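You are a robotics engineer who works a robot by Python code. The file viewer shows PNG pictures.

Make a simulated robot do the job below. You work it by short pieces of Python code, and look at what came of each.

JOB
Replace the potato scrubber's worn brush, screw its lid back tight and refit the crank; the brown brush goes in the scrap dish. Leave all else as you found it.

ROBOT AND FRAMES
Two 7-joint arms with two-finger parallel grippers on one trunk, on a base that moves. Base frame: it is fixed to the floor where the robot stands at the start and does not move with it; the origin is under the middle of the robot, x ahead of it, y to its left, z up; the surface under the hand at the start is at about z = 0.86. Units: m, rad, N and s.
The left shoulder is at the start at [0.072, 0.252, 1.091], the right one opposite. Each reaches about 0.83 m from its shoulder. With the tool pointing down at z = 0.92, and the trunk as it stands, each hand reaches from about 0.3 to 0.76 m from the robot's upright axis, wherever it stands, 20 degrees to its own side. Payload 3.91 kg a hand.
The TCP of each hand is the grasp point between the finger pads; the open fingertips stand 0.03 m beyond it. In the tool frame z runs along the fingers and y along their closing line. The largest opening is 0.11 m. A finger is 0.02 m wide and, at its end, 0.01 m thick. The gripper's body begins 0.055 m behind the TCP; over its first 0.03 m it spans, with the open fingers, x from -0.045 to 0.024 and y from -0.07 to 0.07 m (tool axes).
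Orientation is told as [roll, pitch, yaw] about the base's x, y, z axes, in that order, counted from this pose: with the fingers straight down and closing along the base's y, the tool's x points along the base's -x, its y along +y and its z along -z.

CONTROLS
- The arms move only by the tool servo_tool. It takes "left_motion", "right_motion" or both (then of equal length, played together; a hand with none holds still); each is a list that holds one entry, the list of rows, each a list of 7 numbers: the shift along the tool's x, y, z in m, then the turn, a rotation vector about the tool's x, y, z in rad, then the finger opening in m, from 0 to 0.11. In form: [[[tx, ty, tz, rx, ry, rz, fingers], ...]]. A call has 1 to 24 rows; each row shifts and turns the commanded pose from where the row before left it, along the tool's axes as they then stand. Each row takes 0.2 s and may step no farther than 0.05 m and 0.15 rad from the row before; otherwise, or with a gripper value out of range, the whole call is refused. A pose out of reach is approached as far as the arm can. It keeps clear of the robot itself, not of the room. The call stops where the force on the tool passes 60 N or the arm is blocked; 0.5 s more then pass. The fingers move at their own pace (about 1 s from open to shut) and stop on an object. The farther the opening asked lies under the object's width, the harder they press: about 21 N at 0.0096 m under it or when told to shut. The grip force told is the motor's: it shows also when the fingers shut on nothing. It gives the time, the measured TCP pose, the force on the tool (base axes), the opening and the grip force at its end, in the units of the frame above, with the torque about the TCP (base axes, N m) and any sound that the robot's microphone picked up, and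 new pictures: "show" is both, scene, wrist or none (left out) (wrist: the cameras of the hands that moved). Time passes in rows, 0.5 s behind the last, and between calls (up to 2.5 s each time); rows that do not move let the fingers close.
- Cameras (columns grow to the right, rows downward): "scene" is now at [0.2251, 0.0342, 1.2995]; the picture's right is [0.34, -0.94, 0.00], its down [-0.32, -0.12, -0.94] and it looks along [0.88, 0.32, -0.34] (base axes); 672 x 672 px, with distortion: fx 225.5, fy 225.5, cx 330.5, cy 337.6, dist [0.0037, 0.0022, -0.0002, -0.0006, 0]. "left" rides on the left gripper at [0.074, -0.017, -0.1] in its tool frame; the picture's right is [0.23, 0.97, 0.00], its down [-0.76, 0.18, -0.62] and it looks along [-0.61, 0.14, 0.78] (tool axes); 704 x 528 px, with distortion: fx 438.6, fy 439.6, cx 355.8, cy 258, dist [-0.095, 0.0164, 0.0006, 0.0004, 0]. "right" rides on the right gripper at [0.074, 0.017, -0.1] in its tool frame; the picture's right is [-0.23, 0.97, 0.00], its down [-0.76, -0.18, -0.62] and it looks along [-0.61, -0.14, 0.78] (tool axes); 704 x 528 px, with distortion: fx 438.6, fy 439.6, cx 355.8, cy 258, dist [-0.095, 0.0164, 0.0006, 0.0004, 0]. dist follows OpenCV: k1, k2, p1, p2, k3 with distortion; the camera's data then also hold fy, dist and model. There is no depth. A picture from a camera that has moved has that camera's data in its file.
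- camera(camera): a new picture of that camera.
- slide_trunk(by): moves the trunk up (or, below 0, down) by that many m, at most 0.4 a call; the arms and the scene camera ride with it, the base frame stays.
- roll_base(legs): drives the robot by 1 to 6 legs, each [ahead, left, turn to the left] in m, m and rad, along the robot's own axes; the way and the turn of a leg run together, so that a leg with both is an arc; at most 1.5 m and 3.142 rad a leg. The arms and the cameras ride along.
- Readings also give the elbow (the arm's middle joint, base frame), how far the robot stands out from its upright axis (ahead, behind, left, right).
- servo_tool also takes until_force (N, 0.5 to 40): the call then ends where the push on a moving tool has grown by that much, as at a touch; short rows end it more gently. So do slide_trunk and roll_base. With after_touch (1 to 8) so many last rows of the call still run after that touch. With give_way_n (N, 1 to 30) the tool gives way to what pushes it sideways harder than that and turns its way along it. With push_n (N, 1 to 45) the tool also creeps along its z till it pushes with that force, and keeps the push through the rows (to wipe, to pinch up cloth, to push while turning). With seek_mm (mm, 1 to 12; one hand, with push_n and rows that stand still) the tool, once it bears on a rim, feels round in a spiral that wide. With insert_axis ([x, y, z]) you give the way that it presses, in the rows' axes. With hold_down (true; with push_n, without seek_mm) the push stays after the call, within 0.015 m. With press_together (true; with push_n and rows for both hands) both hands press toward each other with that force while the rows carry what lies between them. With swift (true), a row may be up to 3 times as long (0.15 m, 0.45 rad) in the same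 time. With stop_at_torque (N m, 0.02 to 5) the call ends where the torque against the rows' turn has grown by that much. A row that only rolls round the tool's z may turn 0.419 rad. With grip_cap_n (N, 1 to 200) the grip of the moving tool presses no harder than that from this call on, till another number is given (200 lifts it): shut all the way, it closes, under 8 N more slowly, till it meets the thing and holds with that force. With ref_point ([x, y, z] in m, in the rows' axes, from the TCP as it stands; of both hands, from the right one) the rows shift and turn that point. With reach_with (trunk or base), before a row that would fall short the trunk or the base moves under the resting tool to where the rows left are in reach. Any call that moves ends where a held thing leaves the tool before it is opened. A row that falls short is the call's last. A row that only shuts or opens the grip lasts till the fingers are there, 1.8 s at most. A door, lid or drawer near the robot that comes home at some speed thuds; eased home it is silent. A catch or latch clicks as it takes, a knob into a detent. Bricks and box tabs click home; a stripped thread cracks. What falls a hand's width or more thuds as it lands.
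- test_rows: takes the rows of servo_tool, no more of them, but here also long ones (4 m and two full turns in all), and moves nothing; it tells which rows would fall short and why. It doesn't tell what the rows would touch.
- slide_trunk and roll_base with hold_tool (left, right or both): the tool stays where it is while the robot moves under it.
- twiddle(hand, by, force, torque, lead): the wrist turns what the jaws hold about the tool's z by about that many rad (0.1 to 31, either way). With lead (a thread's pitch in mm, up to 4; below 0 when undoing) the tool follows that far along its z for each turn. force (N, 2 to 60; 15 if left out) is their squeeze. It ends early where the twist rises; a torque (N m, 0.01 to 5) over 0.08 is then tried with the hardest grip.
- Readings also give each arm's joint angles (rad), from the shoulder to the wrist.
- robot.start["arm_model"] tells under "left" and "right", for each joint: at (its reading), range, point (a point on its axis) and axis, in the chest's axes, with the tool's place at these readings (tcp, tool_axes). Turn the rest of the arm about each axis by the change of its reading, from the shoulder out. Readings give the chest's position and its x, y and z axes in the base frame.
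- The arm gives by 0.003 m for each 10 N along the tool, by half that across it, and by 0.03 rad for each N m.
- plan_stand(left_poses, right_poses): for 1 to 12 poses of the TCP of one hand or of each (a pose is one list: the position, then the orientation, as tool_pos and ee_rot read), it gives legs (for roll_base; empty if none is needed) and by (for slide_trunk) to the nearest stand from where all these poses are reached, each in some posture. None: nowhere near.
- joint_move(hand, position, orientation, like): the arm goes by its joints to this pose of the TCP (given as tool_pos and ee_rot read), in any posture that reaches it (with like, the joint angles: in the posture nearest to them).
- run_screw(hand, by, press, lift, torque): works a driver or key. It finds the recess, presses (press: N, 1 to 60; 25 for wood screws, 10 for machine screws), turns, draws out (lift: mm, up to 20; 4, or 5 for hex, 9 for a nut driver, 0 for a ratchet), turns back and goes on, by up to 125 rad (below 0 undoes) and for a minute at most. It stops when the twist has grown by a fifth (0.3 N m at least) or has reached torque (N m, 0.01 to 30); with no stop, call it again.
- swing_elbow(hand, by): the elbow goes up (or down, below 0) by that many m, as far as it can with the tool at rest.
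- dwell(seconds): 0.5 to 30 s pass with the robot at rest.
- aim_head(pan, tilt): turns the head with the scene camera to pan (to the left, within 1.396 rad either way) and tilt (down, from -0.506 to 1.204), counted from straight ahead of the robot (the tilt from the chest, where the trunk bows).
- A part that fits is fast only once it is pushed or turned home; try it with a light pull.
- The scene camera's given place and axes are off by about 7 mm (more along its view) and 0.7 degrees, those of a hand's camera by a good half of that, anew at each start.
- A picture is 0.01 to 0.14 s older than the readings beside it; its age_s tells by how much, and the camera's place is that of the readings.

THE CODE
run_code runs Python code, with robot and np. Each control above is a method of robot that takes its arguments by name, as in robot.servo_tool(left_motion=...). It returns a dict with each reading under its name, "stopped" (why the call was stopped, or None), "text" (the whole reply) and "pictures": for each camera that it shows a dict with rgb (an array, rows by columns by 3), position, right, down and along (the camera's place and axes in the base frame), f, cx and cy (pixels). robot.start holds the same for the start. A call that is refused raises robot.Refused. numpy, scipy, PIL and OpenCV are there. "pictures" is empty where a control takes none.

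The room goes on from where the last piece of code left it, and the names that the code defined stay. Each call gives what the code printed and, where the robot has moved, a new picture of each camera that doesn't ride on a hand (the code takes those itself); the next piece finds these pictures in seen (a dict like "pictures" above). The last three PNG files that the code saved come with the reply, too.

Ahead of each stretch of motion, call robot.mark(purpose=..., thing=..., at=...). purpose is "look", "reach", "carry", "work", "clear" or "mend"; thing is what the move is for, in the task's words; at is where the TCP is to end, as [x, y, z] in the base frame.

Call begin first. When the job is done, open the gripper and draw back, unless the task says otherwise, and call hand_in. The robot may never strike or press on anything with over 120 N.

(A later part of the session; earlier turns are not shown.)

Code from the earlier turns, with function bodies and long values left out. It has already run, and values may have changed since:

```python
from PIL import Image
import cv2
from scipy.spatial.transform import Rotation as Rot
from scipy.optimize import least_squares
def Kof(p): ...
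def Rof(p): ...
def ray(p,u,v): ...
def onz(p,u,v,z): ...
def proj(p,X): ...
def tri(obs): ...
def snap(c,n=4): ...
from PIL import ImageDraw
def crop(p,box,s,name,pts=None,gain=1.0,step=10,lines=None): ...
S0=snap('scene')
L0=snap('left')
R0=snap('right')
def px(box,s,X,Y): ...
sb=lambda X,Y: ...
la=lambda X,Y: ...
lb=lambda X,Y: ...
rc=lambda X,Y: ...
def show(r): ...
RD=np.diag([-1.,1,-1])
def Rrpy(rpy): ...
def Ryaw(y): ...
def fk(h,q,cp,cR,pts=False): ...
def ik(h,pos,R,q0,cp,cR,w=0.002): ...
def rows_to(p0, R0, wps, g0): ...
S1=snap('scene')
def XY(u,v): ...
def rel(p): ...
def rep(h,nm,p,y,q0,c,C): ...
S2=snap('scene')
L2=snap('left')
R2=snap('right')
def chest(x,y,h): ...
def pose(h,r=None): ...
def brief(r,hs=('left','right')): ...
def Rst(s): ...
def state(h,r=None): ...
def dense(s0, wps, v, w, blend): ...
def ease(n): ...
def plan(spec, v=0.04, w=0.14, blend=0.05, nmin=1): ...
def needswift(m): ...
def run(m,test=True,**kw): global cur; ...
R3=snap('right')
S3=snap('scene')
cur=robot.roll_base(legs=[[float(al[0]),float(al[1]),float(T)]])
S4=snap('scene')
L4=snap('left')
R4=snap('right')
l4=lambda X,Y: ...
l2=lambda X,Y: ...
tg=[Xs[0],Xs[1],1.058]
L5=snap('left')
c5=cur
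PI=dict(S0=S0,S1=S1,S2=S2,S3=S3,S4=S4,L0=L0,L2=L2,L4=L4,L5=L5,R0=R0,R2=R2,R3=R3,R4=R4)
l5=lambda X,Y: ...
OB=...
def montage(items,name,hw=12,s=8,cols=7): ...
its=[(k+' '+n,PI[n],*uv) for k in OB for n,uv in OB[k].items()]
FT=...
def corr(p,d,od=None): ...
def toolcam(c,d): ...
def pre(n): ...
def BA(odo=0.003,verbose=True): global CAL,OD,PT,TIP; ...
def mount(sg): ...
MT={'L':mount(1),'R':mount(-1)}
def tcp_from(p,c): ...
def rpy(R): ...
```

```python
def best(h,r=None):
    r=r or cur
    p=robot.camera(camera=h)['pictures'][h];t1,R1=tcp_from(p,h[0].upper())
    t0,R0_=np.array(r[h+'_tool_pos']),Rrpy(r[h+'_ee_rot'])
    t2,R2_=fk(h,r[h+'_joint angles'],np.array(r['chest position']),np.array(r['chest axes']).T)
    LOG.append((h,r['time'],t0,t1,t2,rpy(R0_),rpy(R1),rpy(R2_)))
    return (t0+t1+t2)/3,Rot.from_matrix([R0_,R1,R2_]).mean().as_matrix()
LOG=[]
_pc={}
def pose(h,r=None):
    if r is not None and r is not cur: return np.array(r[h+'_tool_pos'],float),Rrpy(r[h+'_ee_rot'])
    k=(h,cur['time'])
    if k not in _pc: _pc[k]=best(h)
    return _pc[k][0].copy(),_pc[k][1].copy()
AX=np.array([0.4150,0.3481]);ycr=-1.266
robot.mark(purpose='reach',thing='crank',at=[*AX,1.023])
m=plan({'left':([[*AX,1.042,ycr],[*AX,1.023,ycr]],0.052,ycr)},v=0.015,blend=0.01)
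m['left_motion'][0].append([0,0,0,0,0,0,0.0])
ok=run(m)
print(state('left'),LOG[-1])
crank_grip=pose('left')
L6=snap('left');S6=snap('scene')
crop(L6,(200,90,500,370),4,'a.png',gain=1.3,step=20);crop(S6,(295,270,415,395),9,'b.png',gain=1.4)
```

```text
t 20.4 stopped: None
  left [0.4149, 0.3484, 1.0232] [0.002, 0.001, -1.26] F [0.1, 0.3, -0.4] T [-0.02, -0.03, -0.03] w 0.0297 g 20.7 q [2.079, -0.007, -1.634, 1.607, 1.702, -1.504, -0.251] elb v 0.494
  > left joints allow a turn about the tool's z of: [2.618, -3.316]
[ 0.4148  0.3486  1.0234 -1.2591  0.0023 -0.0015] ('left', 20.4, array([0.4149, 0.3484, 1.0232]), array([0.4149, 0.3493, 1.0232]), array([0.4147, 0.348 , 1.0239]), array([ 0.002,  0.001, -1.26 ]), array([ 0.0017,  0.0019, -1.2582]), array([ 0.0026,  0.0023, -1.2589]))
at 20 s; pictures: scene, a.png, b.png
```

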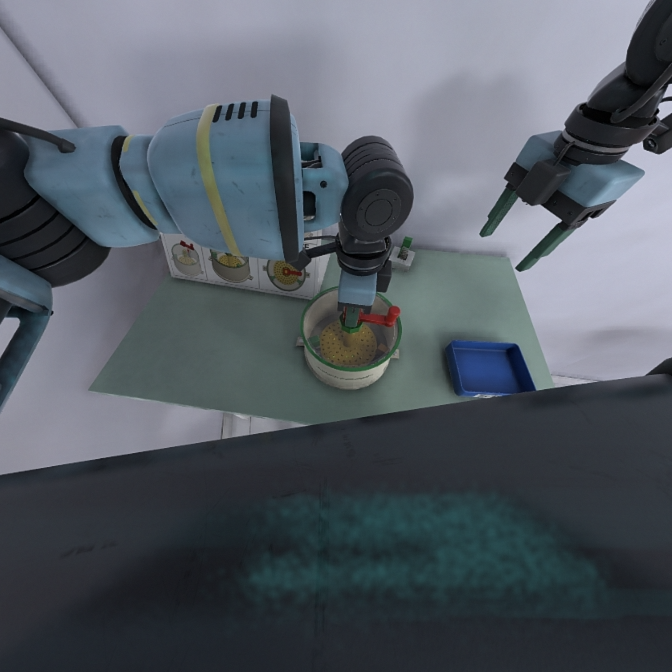

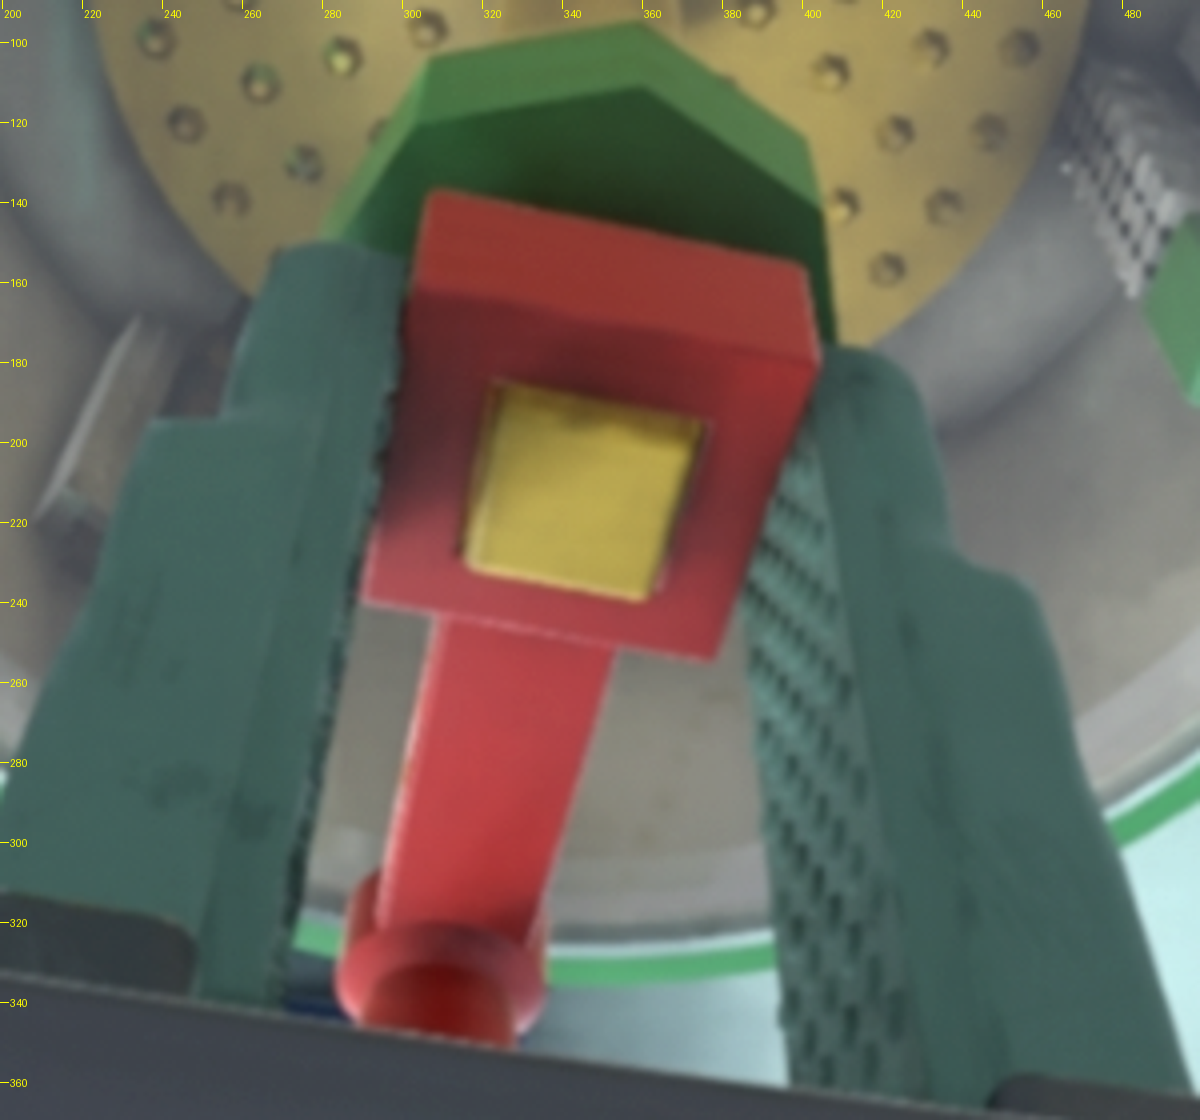

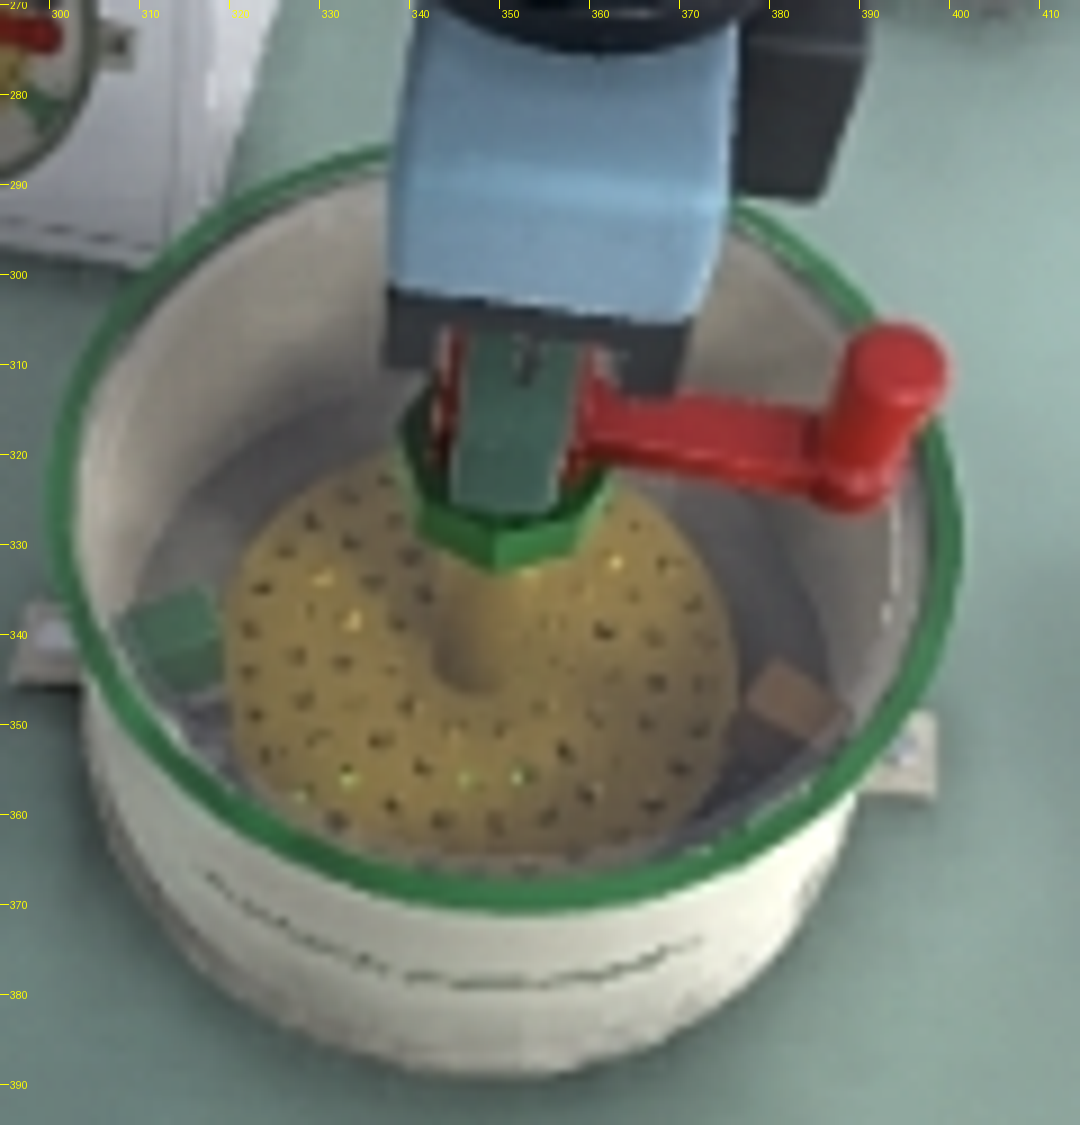

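```python
def vert(h,dz,n,g):
    p,R=pose(h);d=R.T@np.array([0,0,dz/n]);return {h+'_motion':[[[*map(float,d),0,0,0,g] for i in range(n)]]}
robot.mark(purpose='work',thing='crank',at=[*AX,1.05])
ok=run(vert('left',0.027,6,0.0),until_force=20)
print(state('left'))
L7=snap('left');S7=snap('scene');crank_above=pose('left')
crop(L7,(200,40,500,370),4,'a.png',gain=1.3,step=20);crop(S7,(295,270,415,395),9,'b.png',gain=1.4)
```

```text
t 22.0 stopped: None
  left [0.4157, 0.3489, 1.0502] [0.002, 0.001, -1.26] F [0.1, 0.1, -0.6] T [0.03, 0.0, 0.02] w 0.0297 g 21.2 q [2.112, -0.007, -1.592, 1.597, 1.738, -1.546, -0.258] elb v 0.496
  > left joints allow a turn about the tool's z of: [2.618, -3.316]
[ 0.4147  0.3486  1.0503 -1.2599  0.0022 -0.0009]
at 22 s; pictures: scene, a.png, b.png
```

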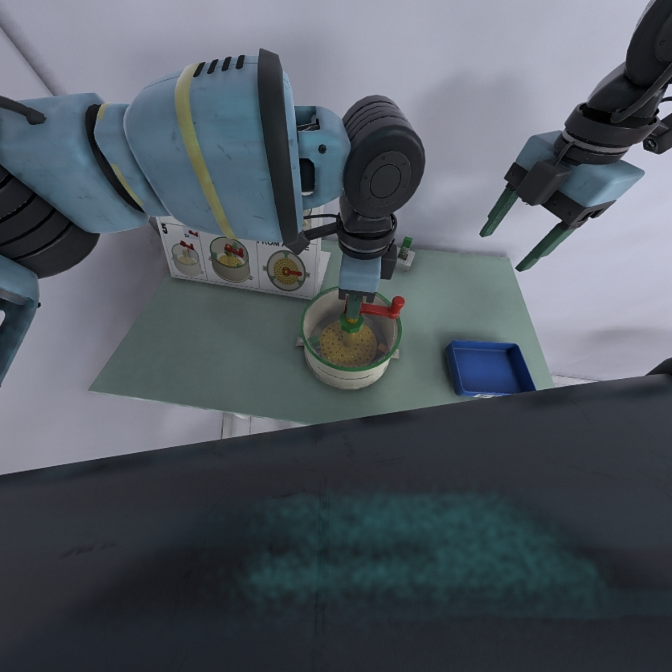

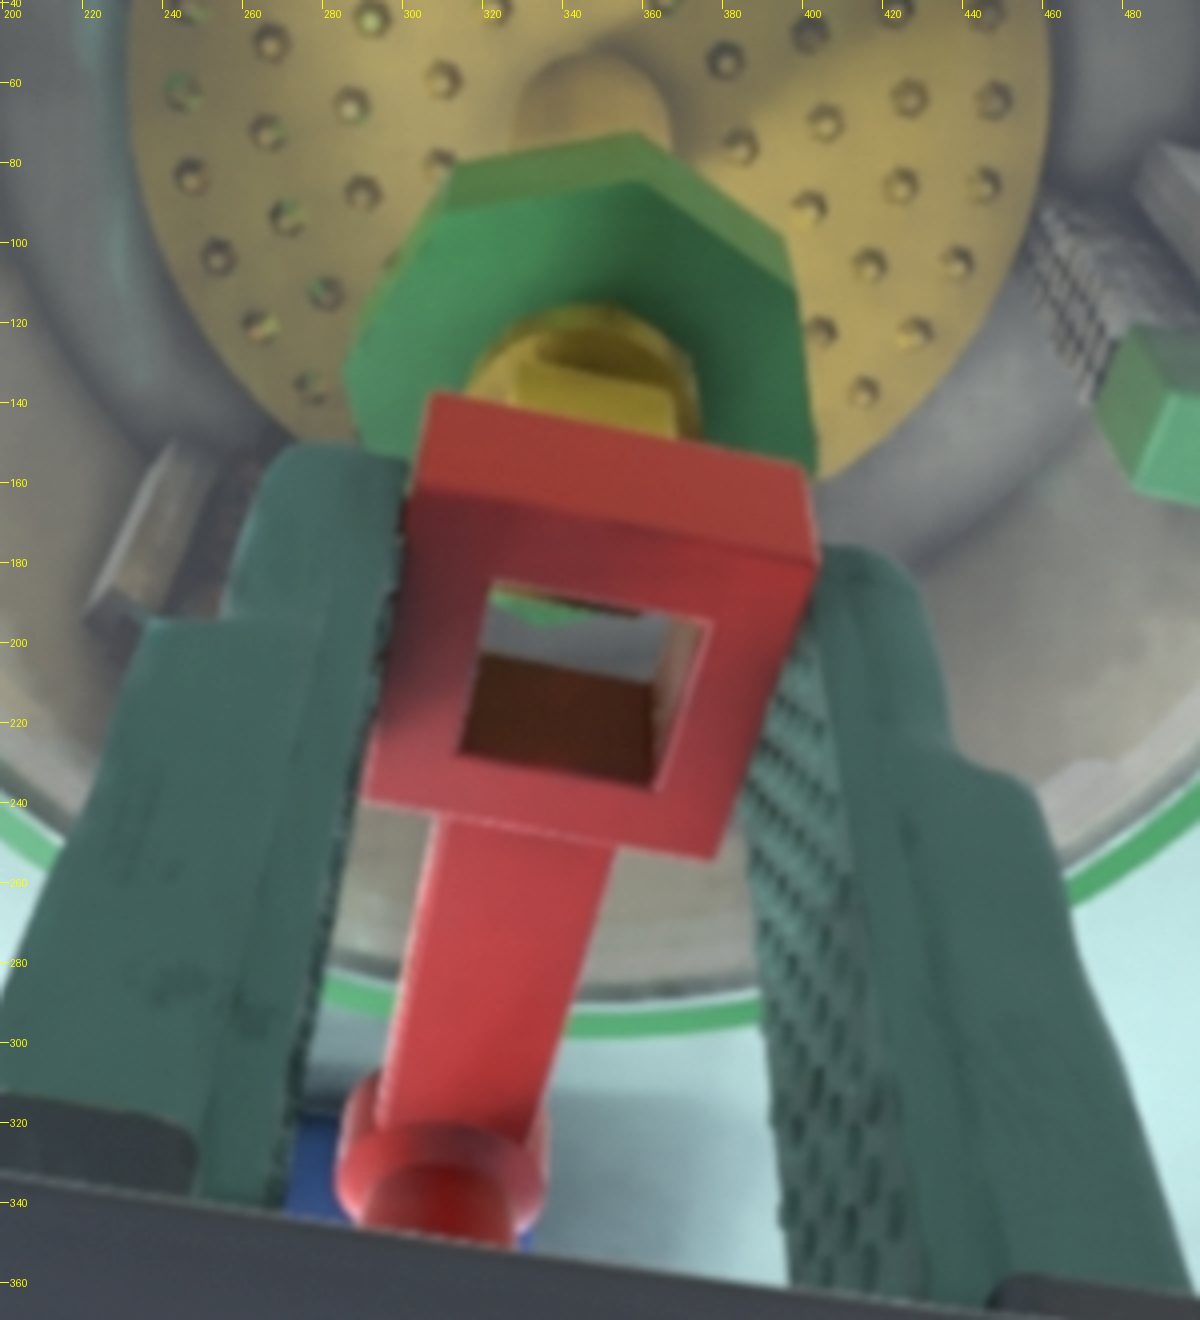

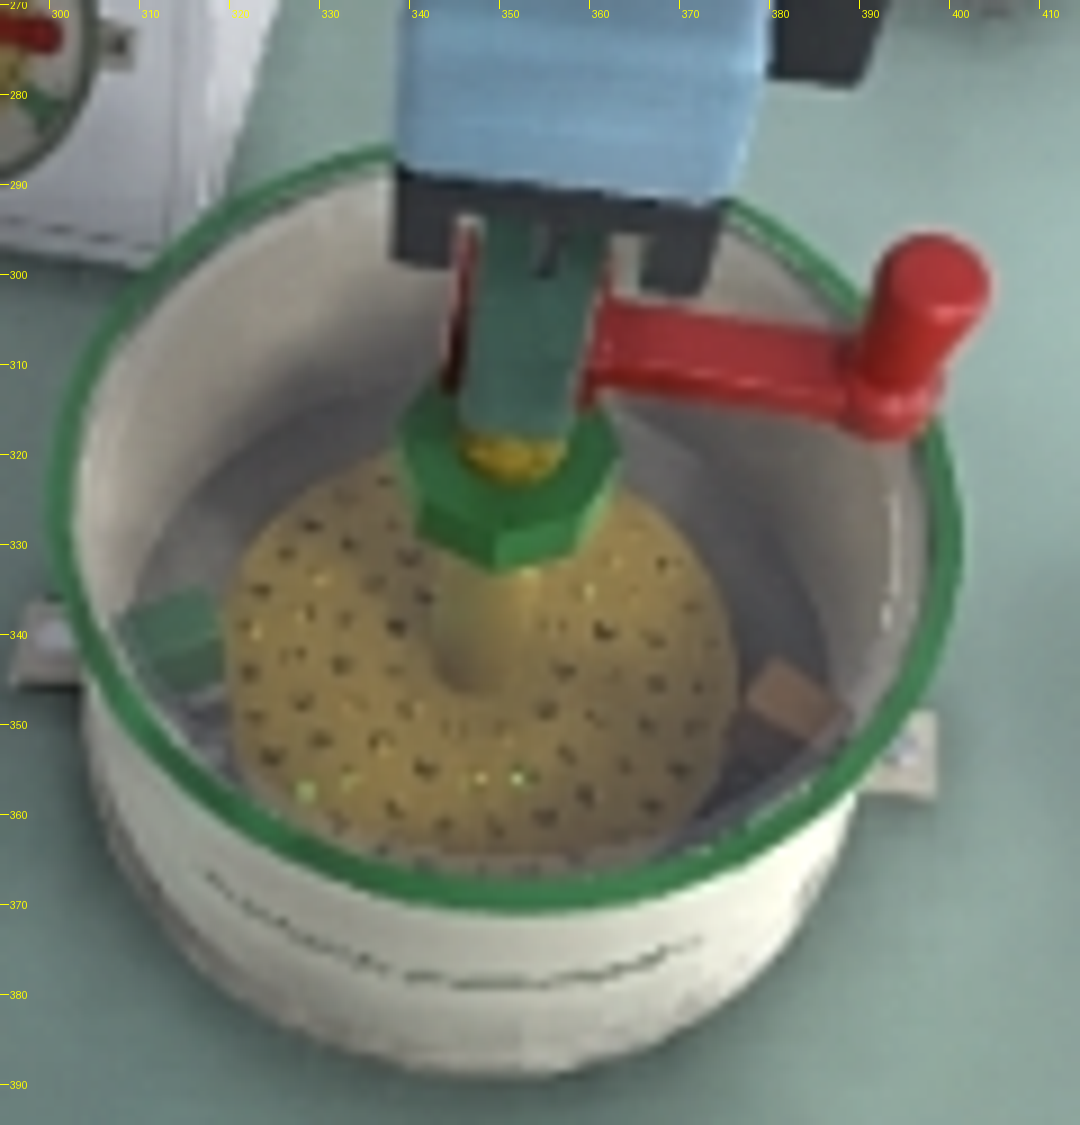

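```python
PI.update(L6=L6,L7=L7,S7=S7)
l6=lambda X,Y:px((200,90),4,X,Y);l7=lambda X,Y:px((200,40),4,X,Y);s7=lambda X,Y:px((295,270),9,X,Y)
OB['octA']=dict(L5=l5(562,37),L6=l6(641,85),L7=l7(638,180),L4=l4(545,226)[1:],L0=la(1100,556)[1:])
OB['octAb']=dict(L6=l6(641,19),L7=l7(637,130),L4=l4(547,133)[1:],L0=la(1132,518)[1:],L2=l2(1369,357)[1:])
OB['octB']=dict(L6=l6(420,125),L7=l7(441,212),L0=la(1003,424)[1:],L2=l2(1222,212)[1:])
OB['octBb']=dict(L6=l6(430,58),L7=l7(452,164),L4=l4(356,163)[1:],L0=la(1042,388)[1:],L2=l2(1257,180)[1:])
OB['octC']=dict(L5=l5(798,211),L6=l6(822,212),L7=l7(798,292))
OB['octD']=dict(L5=l5(115,335),L7=l7(342,372),L0=la(845,377)[1:],L2=l2(1025,153)[1:])
BA(0.001)
def cam(p,c): return corr(p,CAL[c])
for k in ['octA','octAb','octB','octBb','octC','octD']:
    d=PT[k][:2]-PT['shaft'][:2];print(k,np.linalg.norm(d).round(4),np.degrees(np.arctan2(d[1],d[0])).round(1))
def circ(c,r,z,n=120): a=np.linspace(0,2*np.pi,n);return np.c_[c[0]+r*np.cos(a),c[1]+r*np.sin(a),np.full(n,z)]
c=cam(L4,'L');crop(L4,(225,60,485,330),5,'a.png',lines=[proj(c,circ(AX,.101,.976)),proj(c,circ(AX,.101,.970))],gain=1.2)
```

```text
cost 86.8 {'L': array([ 0.0034, -0.0005,  0.0066, -0.0058, -0.0001,  0.0079]), 'R': array([ 0.0033,  0.0008, -0.0011, -0.0071, -0.0038, -0.0016]), 'S': array([ 0.0005, -0.0068,  0.0045, -0.0067,  0.0014, -0.0046])} od [ 0.0001  0.0002 -0.    ] tip [-0.0004  0.0009 -0.0003  0.    ]
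shaft [0.4148 0.3485 1.0082] [0.0003 0.0004 0.001 ]
knob [0.4369 0.2795 1.0245] [0.0004 0.0004 0.001 ]
hubNL [0.3962 0.3579 1.0059] [0.0003 0.0004 0.0011]
hubFL [0.425  0.3668 1.0052] [0.0004 0.0004 0.0011]
hubNR [0.405  0.3299 1.0047] [0.0003 0.0005 0.0011]
hubFR [0.4336 0.339  1.0051] [0.0006 0.0007 0.0017]
hubNLb [0.3958 0.3586 0.9911] [0.0003 0.0004 0.0013]
boltL [0.382  0.4548 0.8621] [0.0006 0.0005 0.0025]
boltR [0.4483 0.2417 0.8685] [0.0004 0.0005 0.0014]
card [0.5085 0.4784 0.8608] [0.0012 0.0005 0.0025]
tcorner [ 0.3849 -0.1419  0.8593] [0.0007 0.0006 0.0014]
holdNR [0.7175 0.2897 0.8848] [0.0007 0.0006 0.0012]
holdFR [0.7809 0.2908 0.8845] [0.0009 0.0006 0.0013]
holdNL [0.7157 0.3532 0.8847] [0.0007 0.0006 0.0012]
holdNRb [0.7169 0.2886 0.8636] [0.0008 0.0007 0.0013]
octA [0.4076 0.371  0.9817] [0.0003 0.0005 0.0014]
octAb [0.4073 0.3718 0.9683] [0.0003 0.0005 0.0014]
octB [0.3937 0.3594 0.9824] [0.0003 0.0005 0.0014]
octBb [0.3932 0.3601 0.9695] [0.0003 0.0005 0.0014]
octC [0.4262 0.3694 0.9815] [0.0007 0.0007 0.0023]
octD [0.3919 0.3413 0.9835] [0.0003 0.0005 0.0013]
[('holdNL L2', array([-0.3,  1.2])), ('holdNRb L5', array([-1.8, -0.3])), ('tip R2 -1 1', array([-0.2, -1.1]))]
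octA 0.0236 107.6
octAb 0.0244 107.7
octB 0.0238 152.7
octBb 0.0245 151.6
octC 0.0239 61.2
octD 0.024 -162.5
at 22 s; pictures: a.png
```

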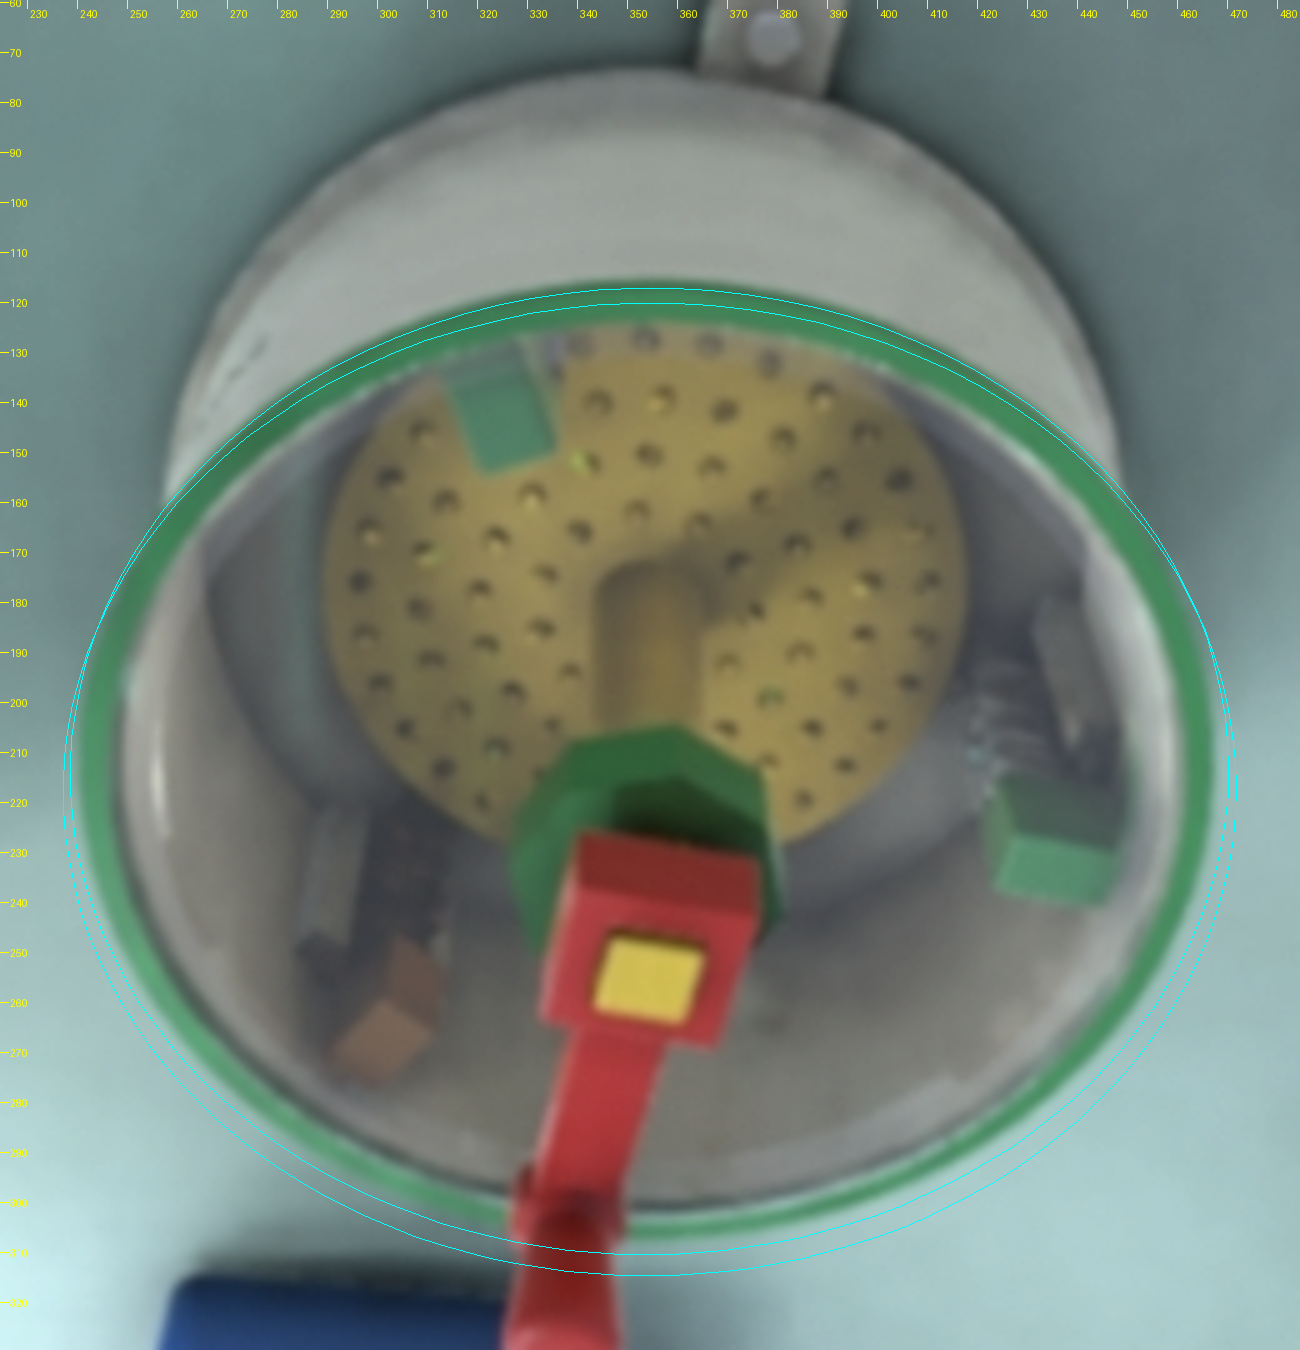

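```python
AX=np.array([0.4148,0.3485])
aside=[*XY(0.49,0.455),1.10]
for yd in [-230,-185]:
    ylid=np.radians(yd)
    m=plan({'left':([[*(AX+[-.005,.015]),1.075,ycr],[*aside,ycr]],0.0,ycr),'right':([[*(AX+[.01,-.012]),1.075,ylid],[*AX,1.045,ylid]],0.066,-3.9)},blend=0.03)
    t=robot.test_rows(**m)['text'];print(yd,t)
    m2=plan({'left':([[*aside,ycr]],0.0,ycr),'right':([[*AX,1.06,ylid],[*AX,1.0,ylid]],0.066,-3.9)});print(robot.test_rows(**m2)['text'])
    c,C=np.array(cur['chest position']),np.array(cur['chest axes']).T
    print(ik('right',np.r_[AX,1.0],Ryaw(ylid),np.array(cur['right_joint angles']),c,C))
```

```text
-230 every row is in reach
every row is in reach
(array([ 2.3078,  0.4597, -1.9675,  2.0401, -1.3695,  1.2278,  2.9499]), np.float64(2.4358153075525183e-05))
-185 every row is in reach
every row is in reach
(array([ 2.2706,  0.4729, -1.9259,  2.0404, -1.3926,  1.2654,  2.1724]), np.float64(1.040891410951291e-05))
at 22 s; pictures: scene
```

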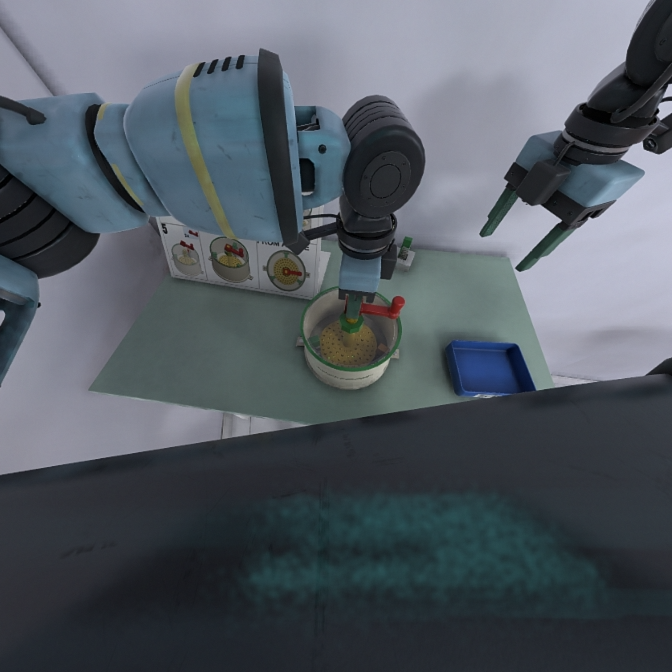

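```python
ylid=np.radians(-230)
m=plan({'left':([[*(AX+[-.005,.015]),1.07,ycr],[*aside,ycr]],0.0,ycr),'right':([[*(AX+[.01,-.012]),1.075,ylid],[*AX,1.045,ylid]],0.066,-3.9)},blend=0.03,v=0.035)
robot.mark(purpose='reach',thing='lid',at=[*AX,1.001])
ok=run(m)
print(state('right'))
R8=snap('right');L8=snap('left');S8=snap('scene')
crop(R8,(0,0,704,400),2,'a.png',step=50,gain=1.2);crop(R8,(270,50,440,210),7,'b.png',gain=1.3);crop(L8,(0,0,704,400),2,'c.png',step=50,gain=1.2)
```

```text
t 24.5 stopped: None
  left [0.3271, 0.5824, 1.099] [-0.001, -0.004, -1.266] F [0.2, -0.4, 1.0] T [0.02, 0.01, -0.03] w 0.0297 g 21.0 q [2.154, 0.653, -1.531, 1.854, 1.784, -1.682, -0.648] elb v 0.681
  right [0.4137, 0.3478, 1.0439] [-0.001, 0.0, 2.27] F [-0.2, -0.4, -0.7] T [0.01, -0.02, 0.0] w 0.066 g 0.1 q [2.436, 0.459, -1.97, 2.035, -1.236, 1.239, 2.899] elb v -0.09
  > left joints allow a turn about the tool's z of: [2.269, -3.665]
  > right joints allow a turn about the tool's z of: [0.524, -5.934]
[ 0.4134  0.3481  1.0445  2.2703  0.0021 -0.0015]
at 24 s; pictures: scene, a.png, b.png, c.png
```

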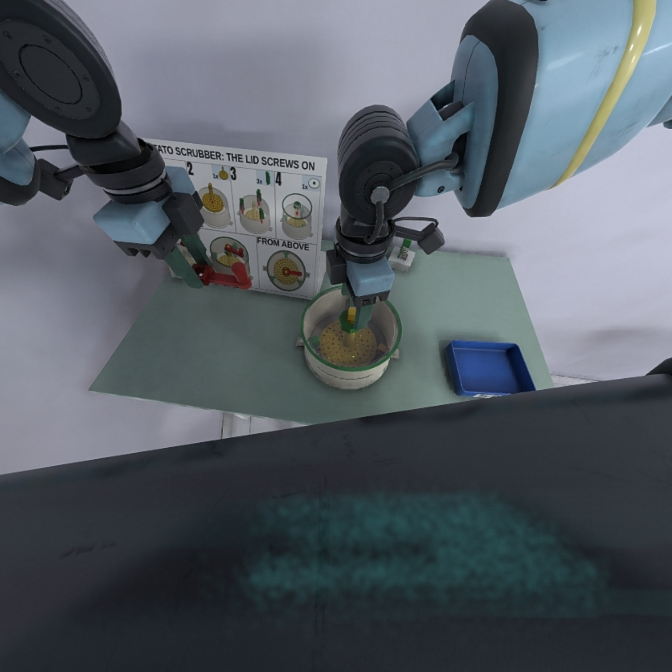

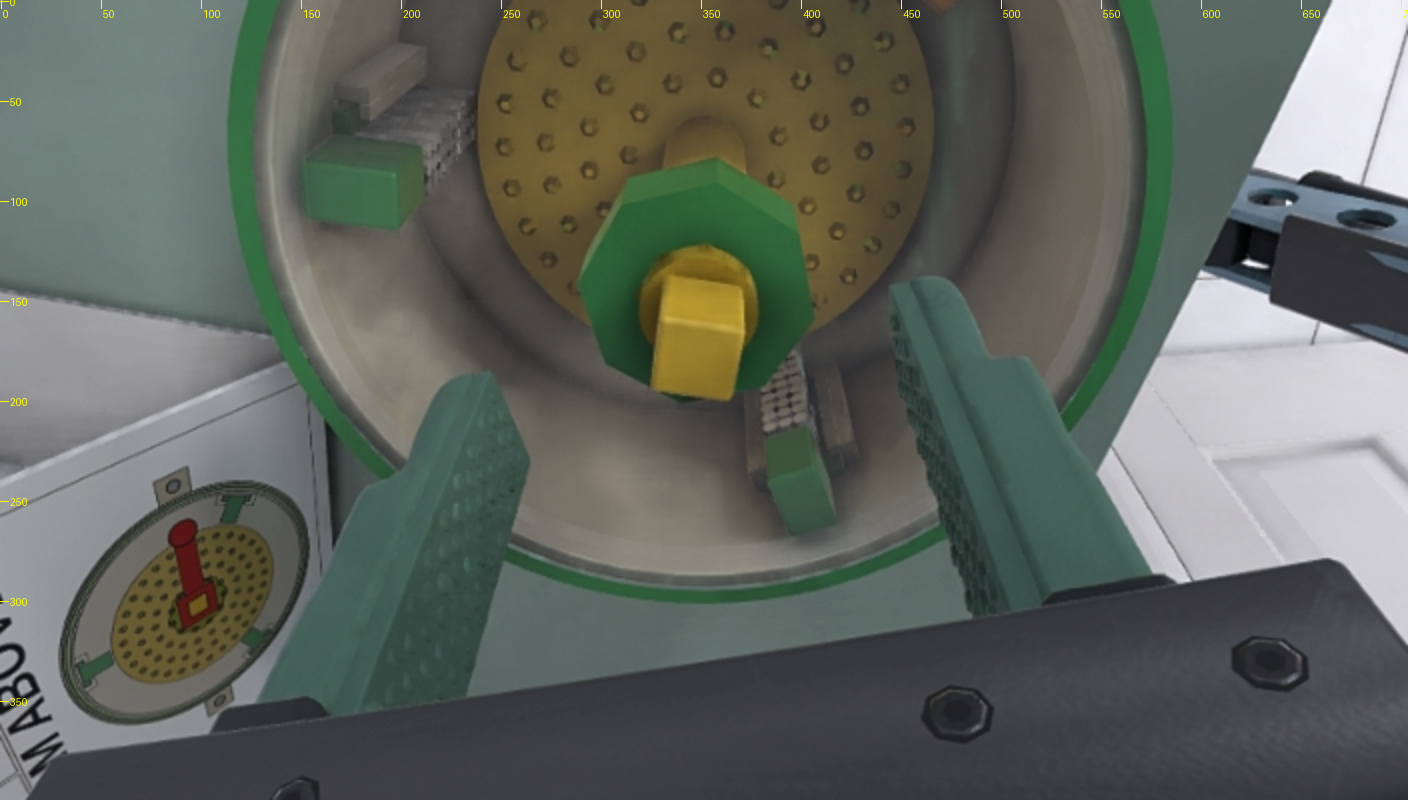

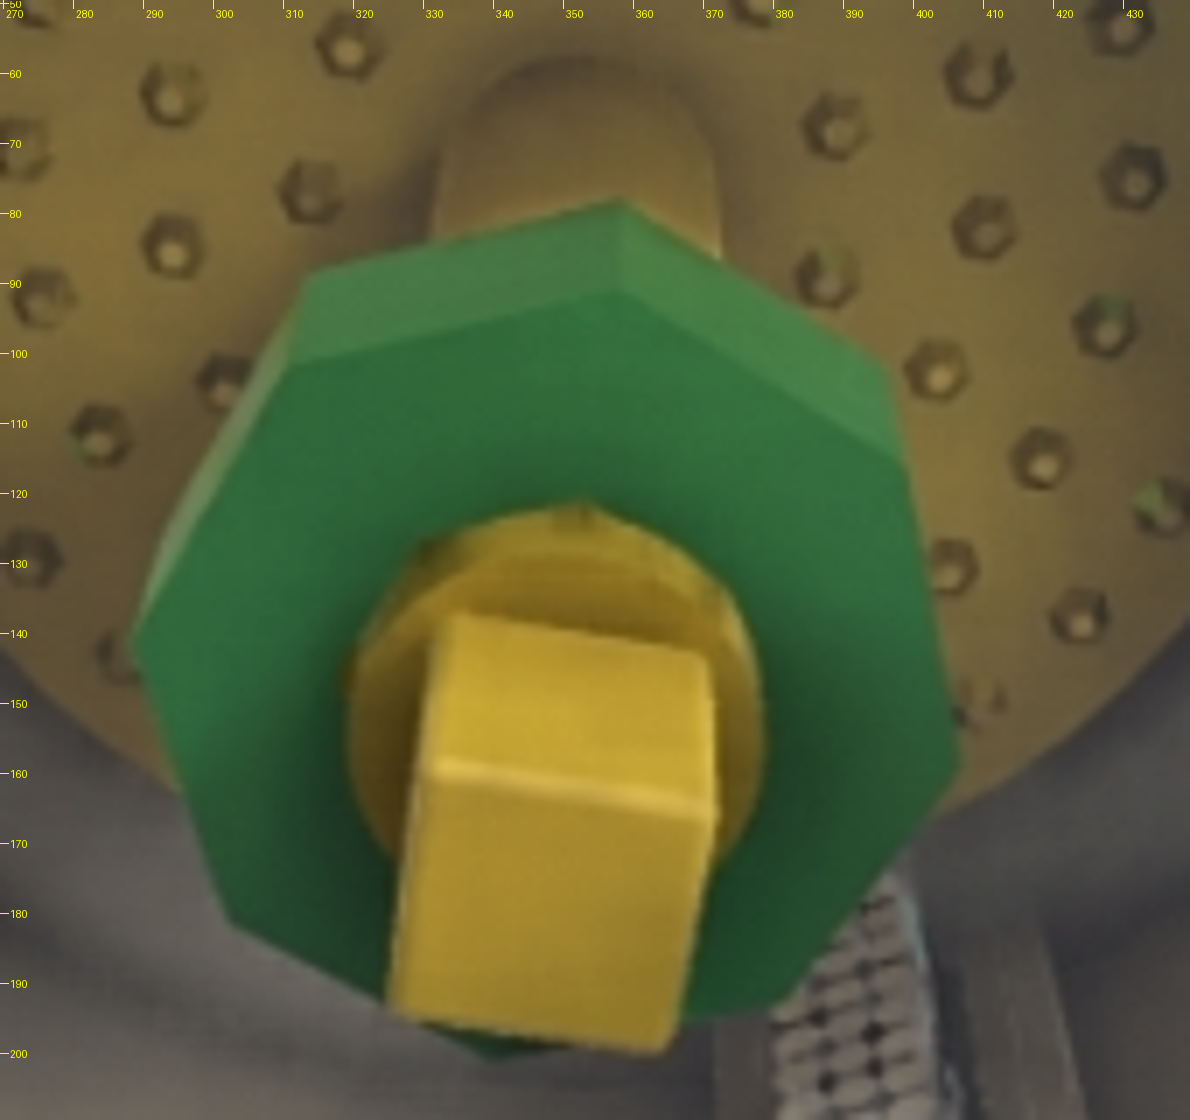

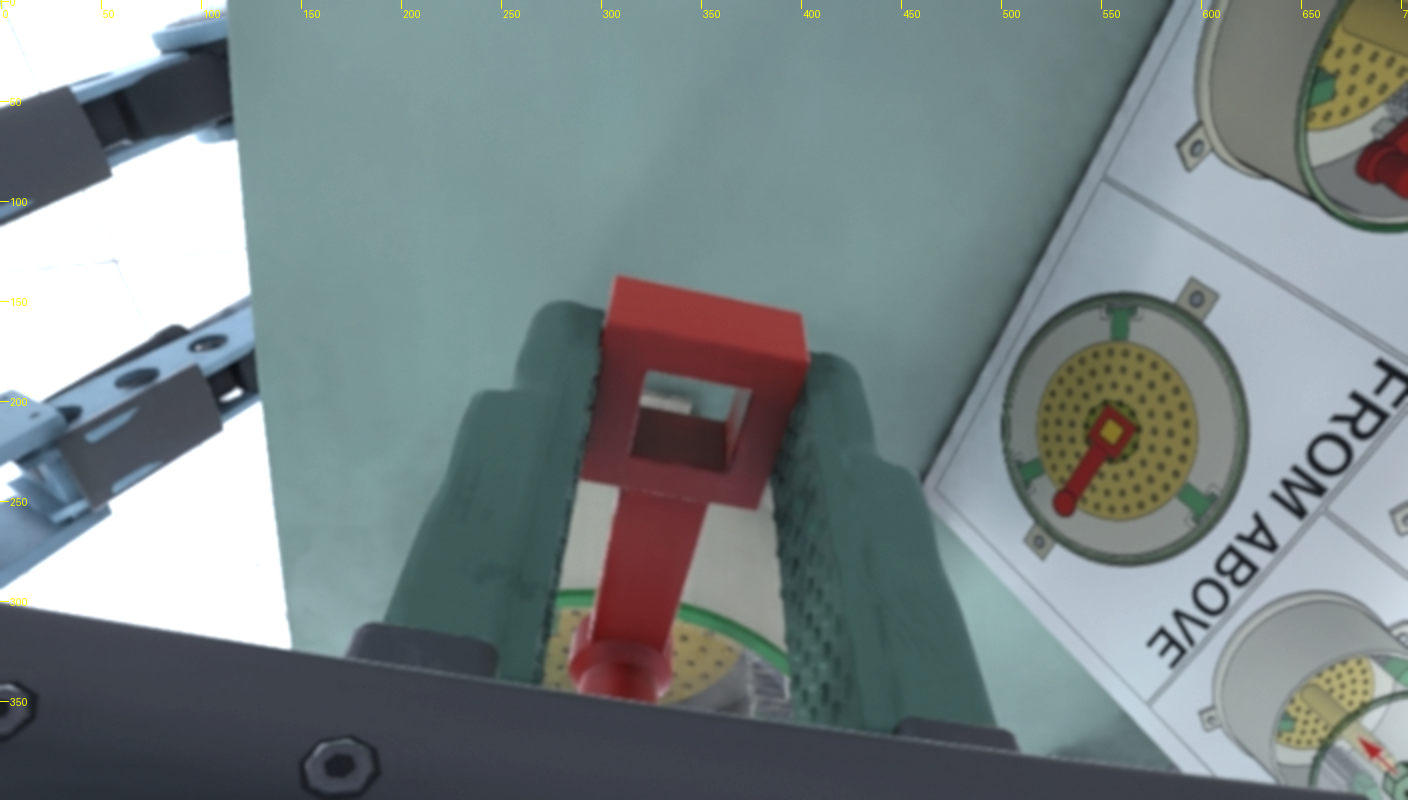

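```python
PI.update(R8=R8)
r8=lambda X,Y:px((270,50),7,X,Y)
def isect(a,c,b,d):
    h=lambda p:np.r_[p,1.];x=np.cross(np.cross(h(a),h(c)),np.cross(h(b),h(d)));return tuple(x[:2]/x[2])
OB['shaft']['R8']=isect(r8(419,762),r8(664,1056),r8(722,810),r8(386,1016))
OB['octC']['R8']=r8(228,921);OB['octA']['R8']=r8(497,1060);OB['octB']['R8']=r8(776,1005);OB['octD']['R8']=r8(963,763)
FT+= [('R8',.066,1,-1,(244.3,185.3)),('R8',.066,-1,-1,(264.7,229.5)),('R8',.066,1,1,(444.5,142.7))]
print('before',proj(cam(R8,'R'),PT['shaft']),OB['shaft']['R8'])
BA(0.001)
c=cam(R8,'R');V=np.array([onz(c,*r8(*p),0.982) for p in [(228,921),(497,1060),(776,1005),(963,763),(907,468),(620,289),(288,368),(131,641)]])
print(V.mean(0),np.linalg.norm(V-V.mean(0),axis=1),np.degrees(np.arctan2(*(V-V.mean(0)).T[1::-1]))%45)
```

```text
before [[343.4968 177.7167]] (np.float64(347.77614670293593), np.float64(180.45994747209446))
cost 100.7 {'L': array([ 0.0034, -0.0007,  0.0061, -0.0061, -0.    ,  0.0078]), 'R': array([ 0.0032,  0.0005, -0.0014, -0.0078, -0.0037, -0.002 ]), 'S': array([-0.0001, -0.0068,  0.0041, -0.0065,  0.0021, -0.0054])} od [ 0.0001  0.0007 -0.0001] tip [-0.0004  0.001  -0.0001  0.0002]
shaft [0.4142 0.3488 1.0086] [0.0002 0.0002 0.0009]
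knob [0.4365 0.2798 1.0247] [0.0004 0.0003 0.001 ]
hubNL [0.3958 0.3583 1.0064] [0.0003 0.0003 0.001 ]
hubFL [0.4245 0.3671 1.0057] [0.0003 0.0003 0.0011]
hubNR [0.4046 0.3302 1.0051] [0.0003 0.0004 0.001 ]
hubFR [0.433  0.3394 1.0057] [0.0006 0.0007 0.0016]
hubNLb [0.3953 0.359  0.9917] [0.0003 0.0004 0.0012]
boltL [0.3815 0.4551 0.8629] [0.0006 0.0004 0.0025]
boltR [0.4482 0.242  0.8684] [0.0004 0.0005 0.0014]
card [0.5079 0.4787 0.8617] [0.0012 0.0005 0.0025]
tcorner [ 0.3848 -0.1416  0.8595] [0.0006 0.0006 0.0014]
holdNR [0.7176 0.2899 0.8847] [0.0007 0.0005 0.0012]
holdFR [0.7811 0.291  0.8845] [0.0009 0.0006 0.0012]
holdNL [0.7158 0.3535 0.8846] [0.0007 0.0006 0.0012]
holdNRb [0.7171 0.2888 0.8635] [0.0008 0.0006 0.0012]
octA [0.4069 0.3717 0.9837] [0.0002 0.0002 0.0009]
octAb [0.4069 0.3721 0.9689] [0.0003 0.0004 0.0014]
octB [0.3931 0.3601 0.9839] [0.0002 0.0002 0.0009]
octBb [0.3928 0.3605 0.9701] [0.0003 0.0004 0.0013]
octC [0.4253 0.3703 0.9837] [0.0002 0.0002 0.0009]
octD [0.3915 0.3415 0.9835] [0.0002 0.0002 0.0009]
[('hubFL L0', array([1.1, 0.3])), ('holdNL L2', array([-0.3,  1.2])), ('holdNRb L5', array([-1.7, -0.3])), ('tip R2 -1 1', array([ 0. , -1.2]))]
[0.4132 0.3494 0.982 ] [0.0243 0.0243 0.0242 0.0243 0.0243 0.0243 0.0242 0.0243] [17.7071 18.3559 16.2593 18.3906 17.6347 17.6624 17.3365 17.616 ]
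at 24 s; pictures: none, as the robot has not moved
```

```python
AX=np.array([0.4143,0.3488])
m=plan({'right':([[*AX,1.002,ylid]],0.066,ylid)},v=0.018)
m['right_motion'][0].append([0,0,0,0,0,0,0.0])
ok=run(m)
print(state('right'));lid_grip=state('right')
R9=snap('right')
crop(R9,(0,0,704,400),2,'a.png',step=50,gain=1.2)
```

```text
t 26.7 stopped: None
  right [0.4147, 0.3485, 0.9999] [0.005, -0.003, 2.27] F [0.8, -0.4, -0.6] T [-0.15, 0.22, 0.36] w 0.044 g 21.2 q [2.36, 0.438, -2.023, 2.037, -1.326, 1.176, 2.93] elb v -0.081
  > right joints allow a turn about the tool's z of: [0.349, -5.934]
[ 0.4139  0.3489  1.0007  2.2708 -0.0015  0.0054]
at 27 s; pictures: scene, a.png
```

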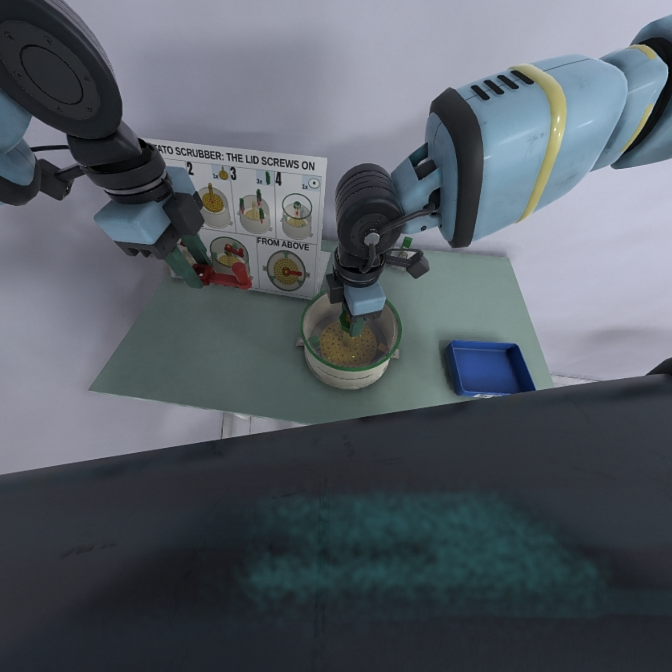

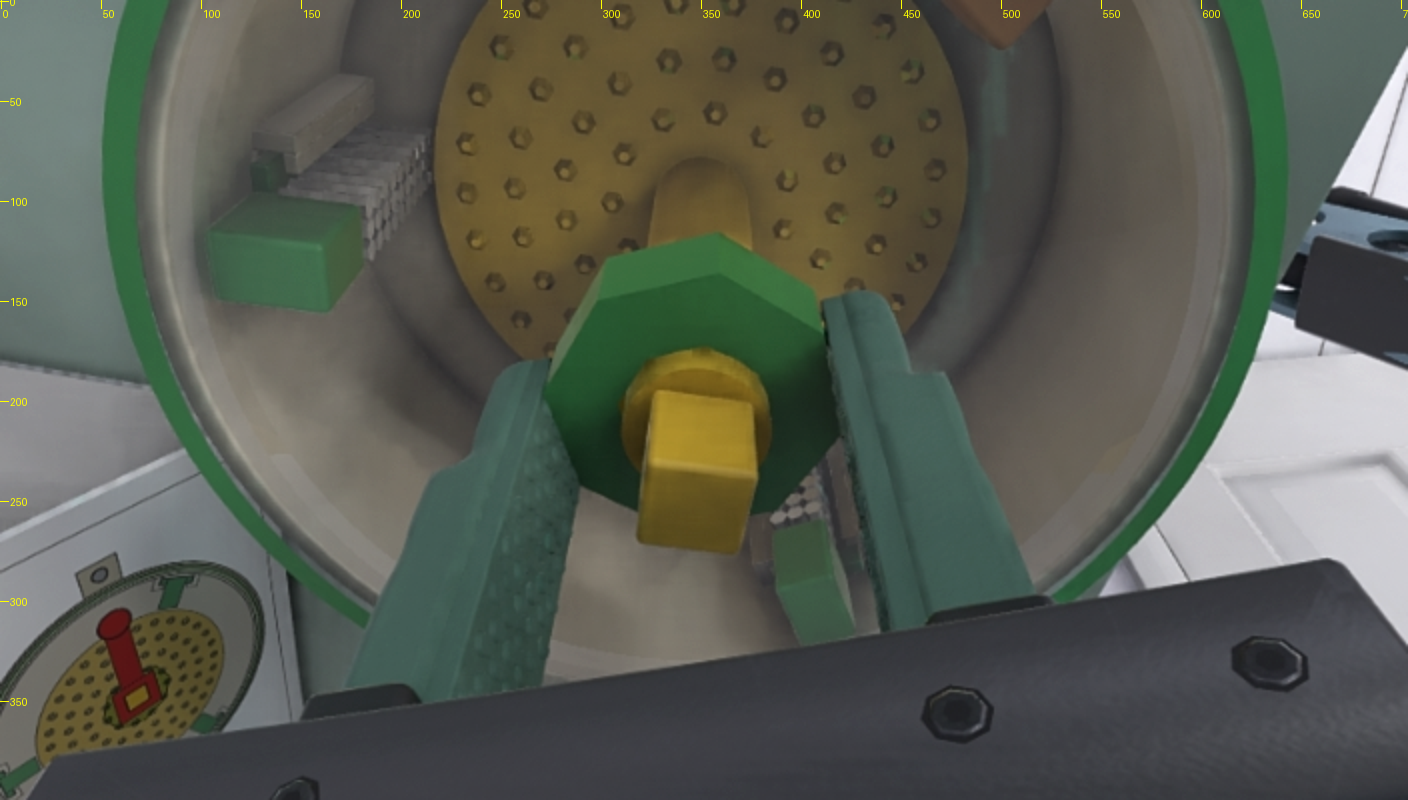

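```python
def twist(h,steps,rise=0.0,g=0.0):
    # steps: turn about the upright (anticlockwise +), rise in m per rad
    p,R=pose(h);up=R.T@np.array([0,0,1.])
    return {h+'_motion':[[[*map(float,up*rise*a),*map(float,up*a),g] for a in steps]]}
def roll(h,steps,g=0.0): return {h+'_motion':[[[0,0,0,0,0,-float(a),g] for a in steps]]}
robot.mark(purpose='work',thing='lid',at=[*AX,1.004])
ok=run(roll('right',[.06,.12,.2,.3,.35,.35,.3,.15]),swift=False,stop_at_torque=3.0)
print(state('right'))
R10=snap('right')
crop(R10,(0,0,704,400),2,'a.png',step=50,gain=1.2)
```

```text
t 28.7 stopped: None
  right [0.4141, 0.3482, 1.0018] [0.006, -0.002, -2.192] F [-4.0, -4.1, 0.9] T [-0.17, -0.13, -0.03] w 0.044 g 21.0 q [2.251, 0.478, -1.897, 2.04, -1.4, 1.297, 1.14] elb v -0.09
  > right joints allow a turn about the tool's z of: [1.92, -4.014]
[ 0.4136  0.3475  1.0012 -2.1916 -0.0057 -0.0024]
at 29 s; pictures: scene, a.png
```

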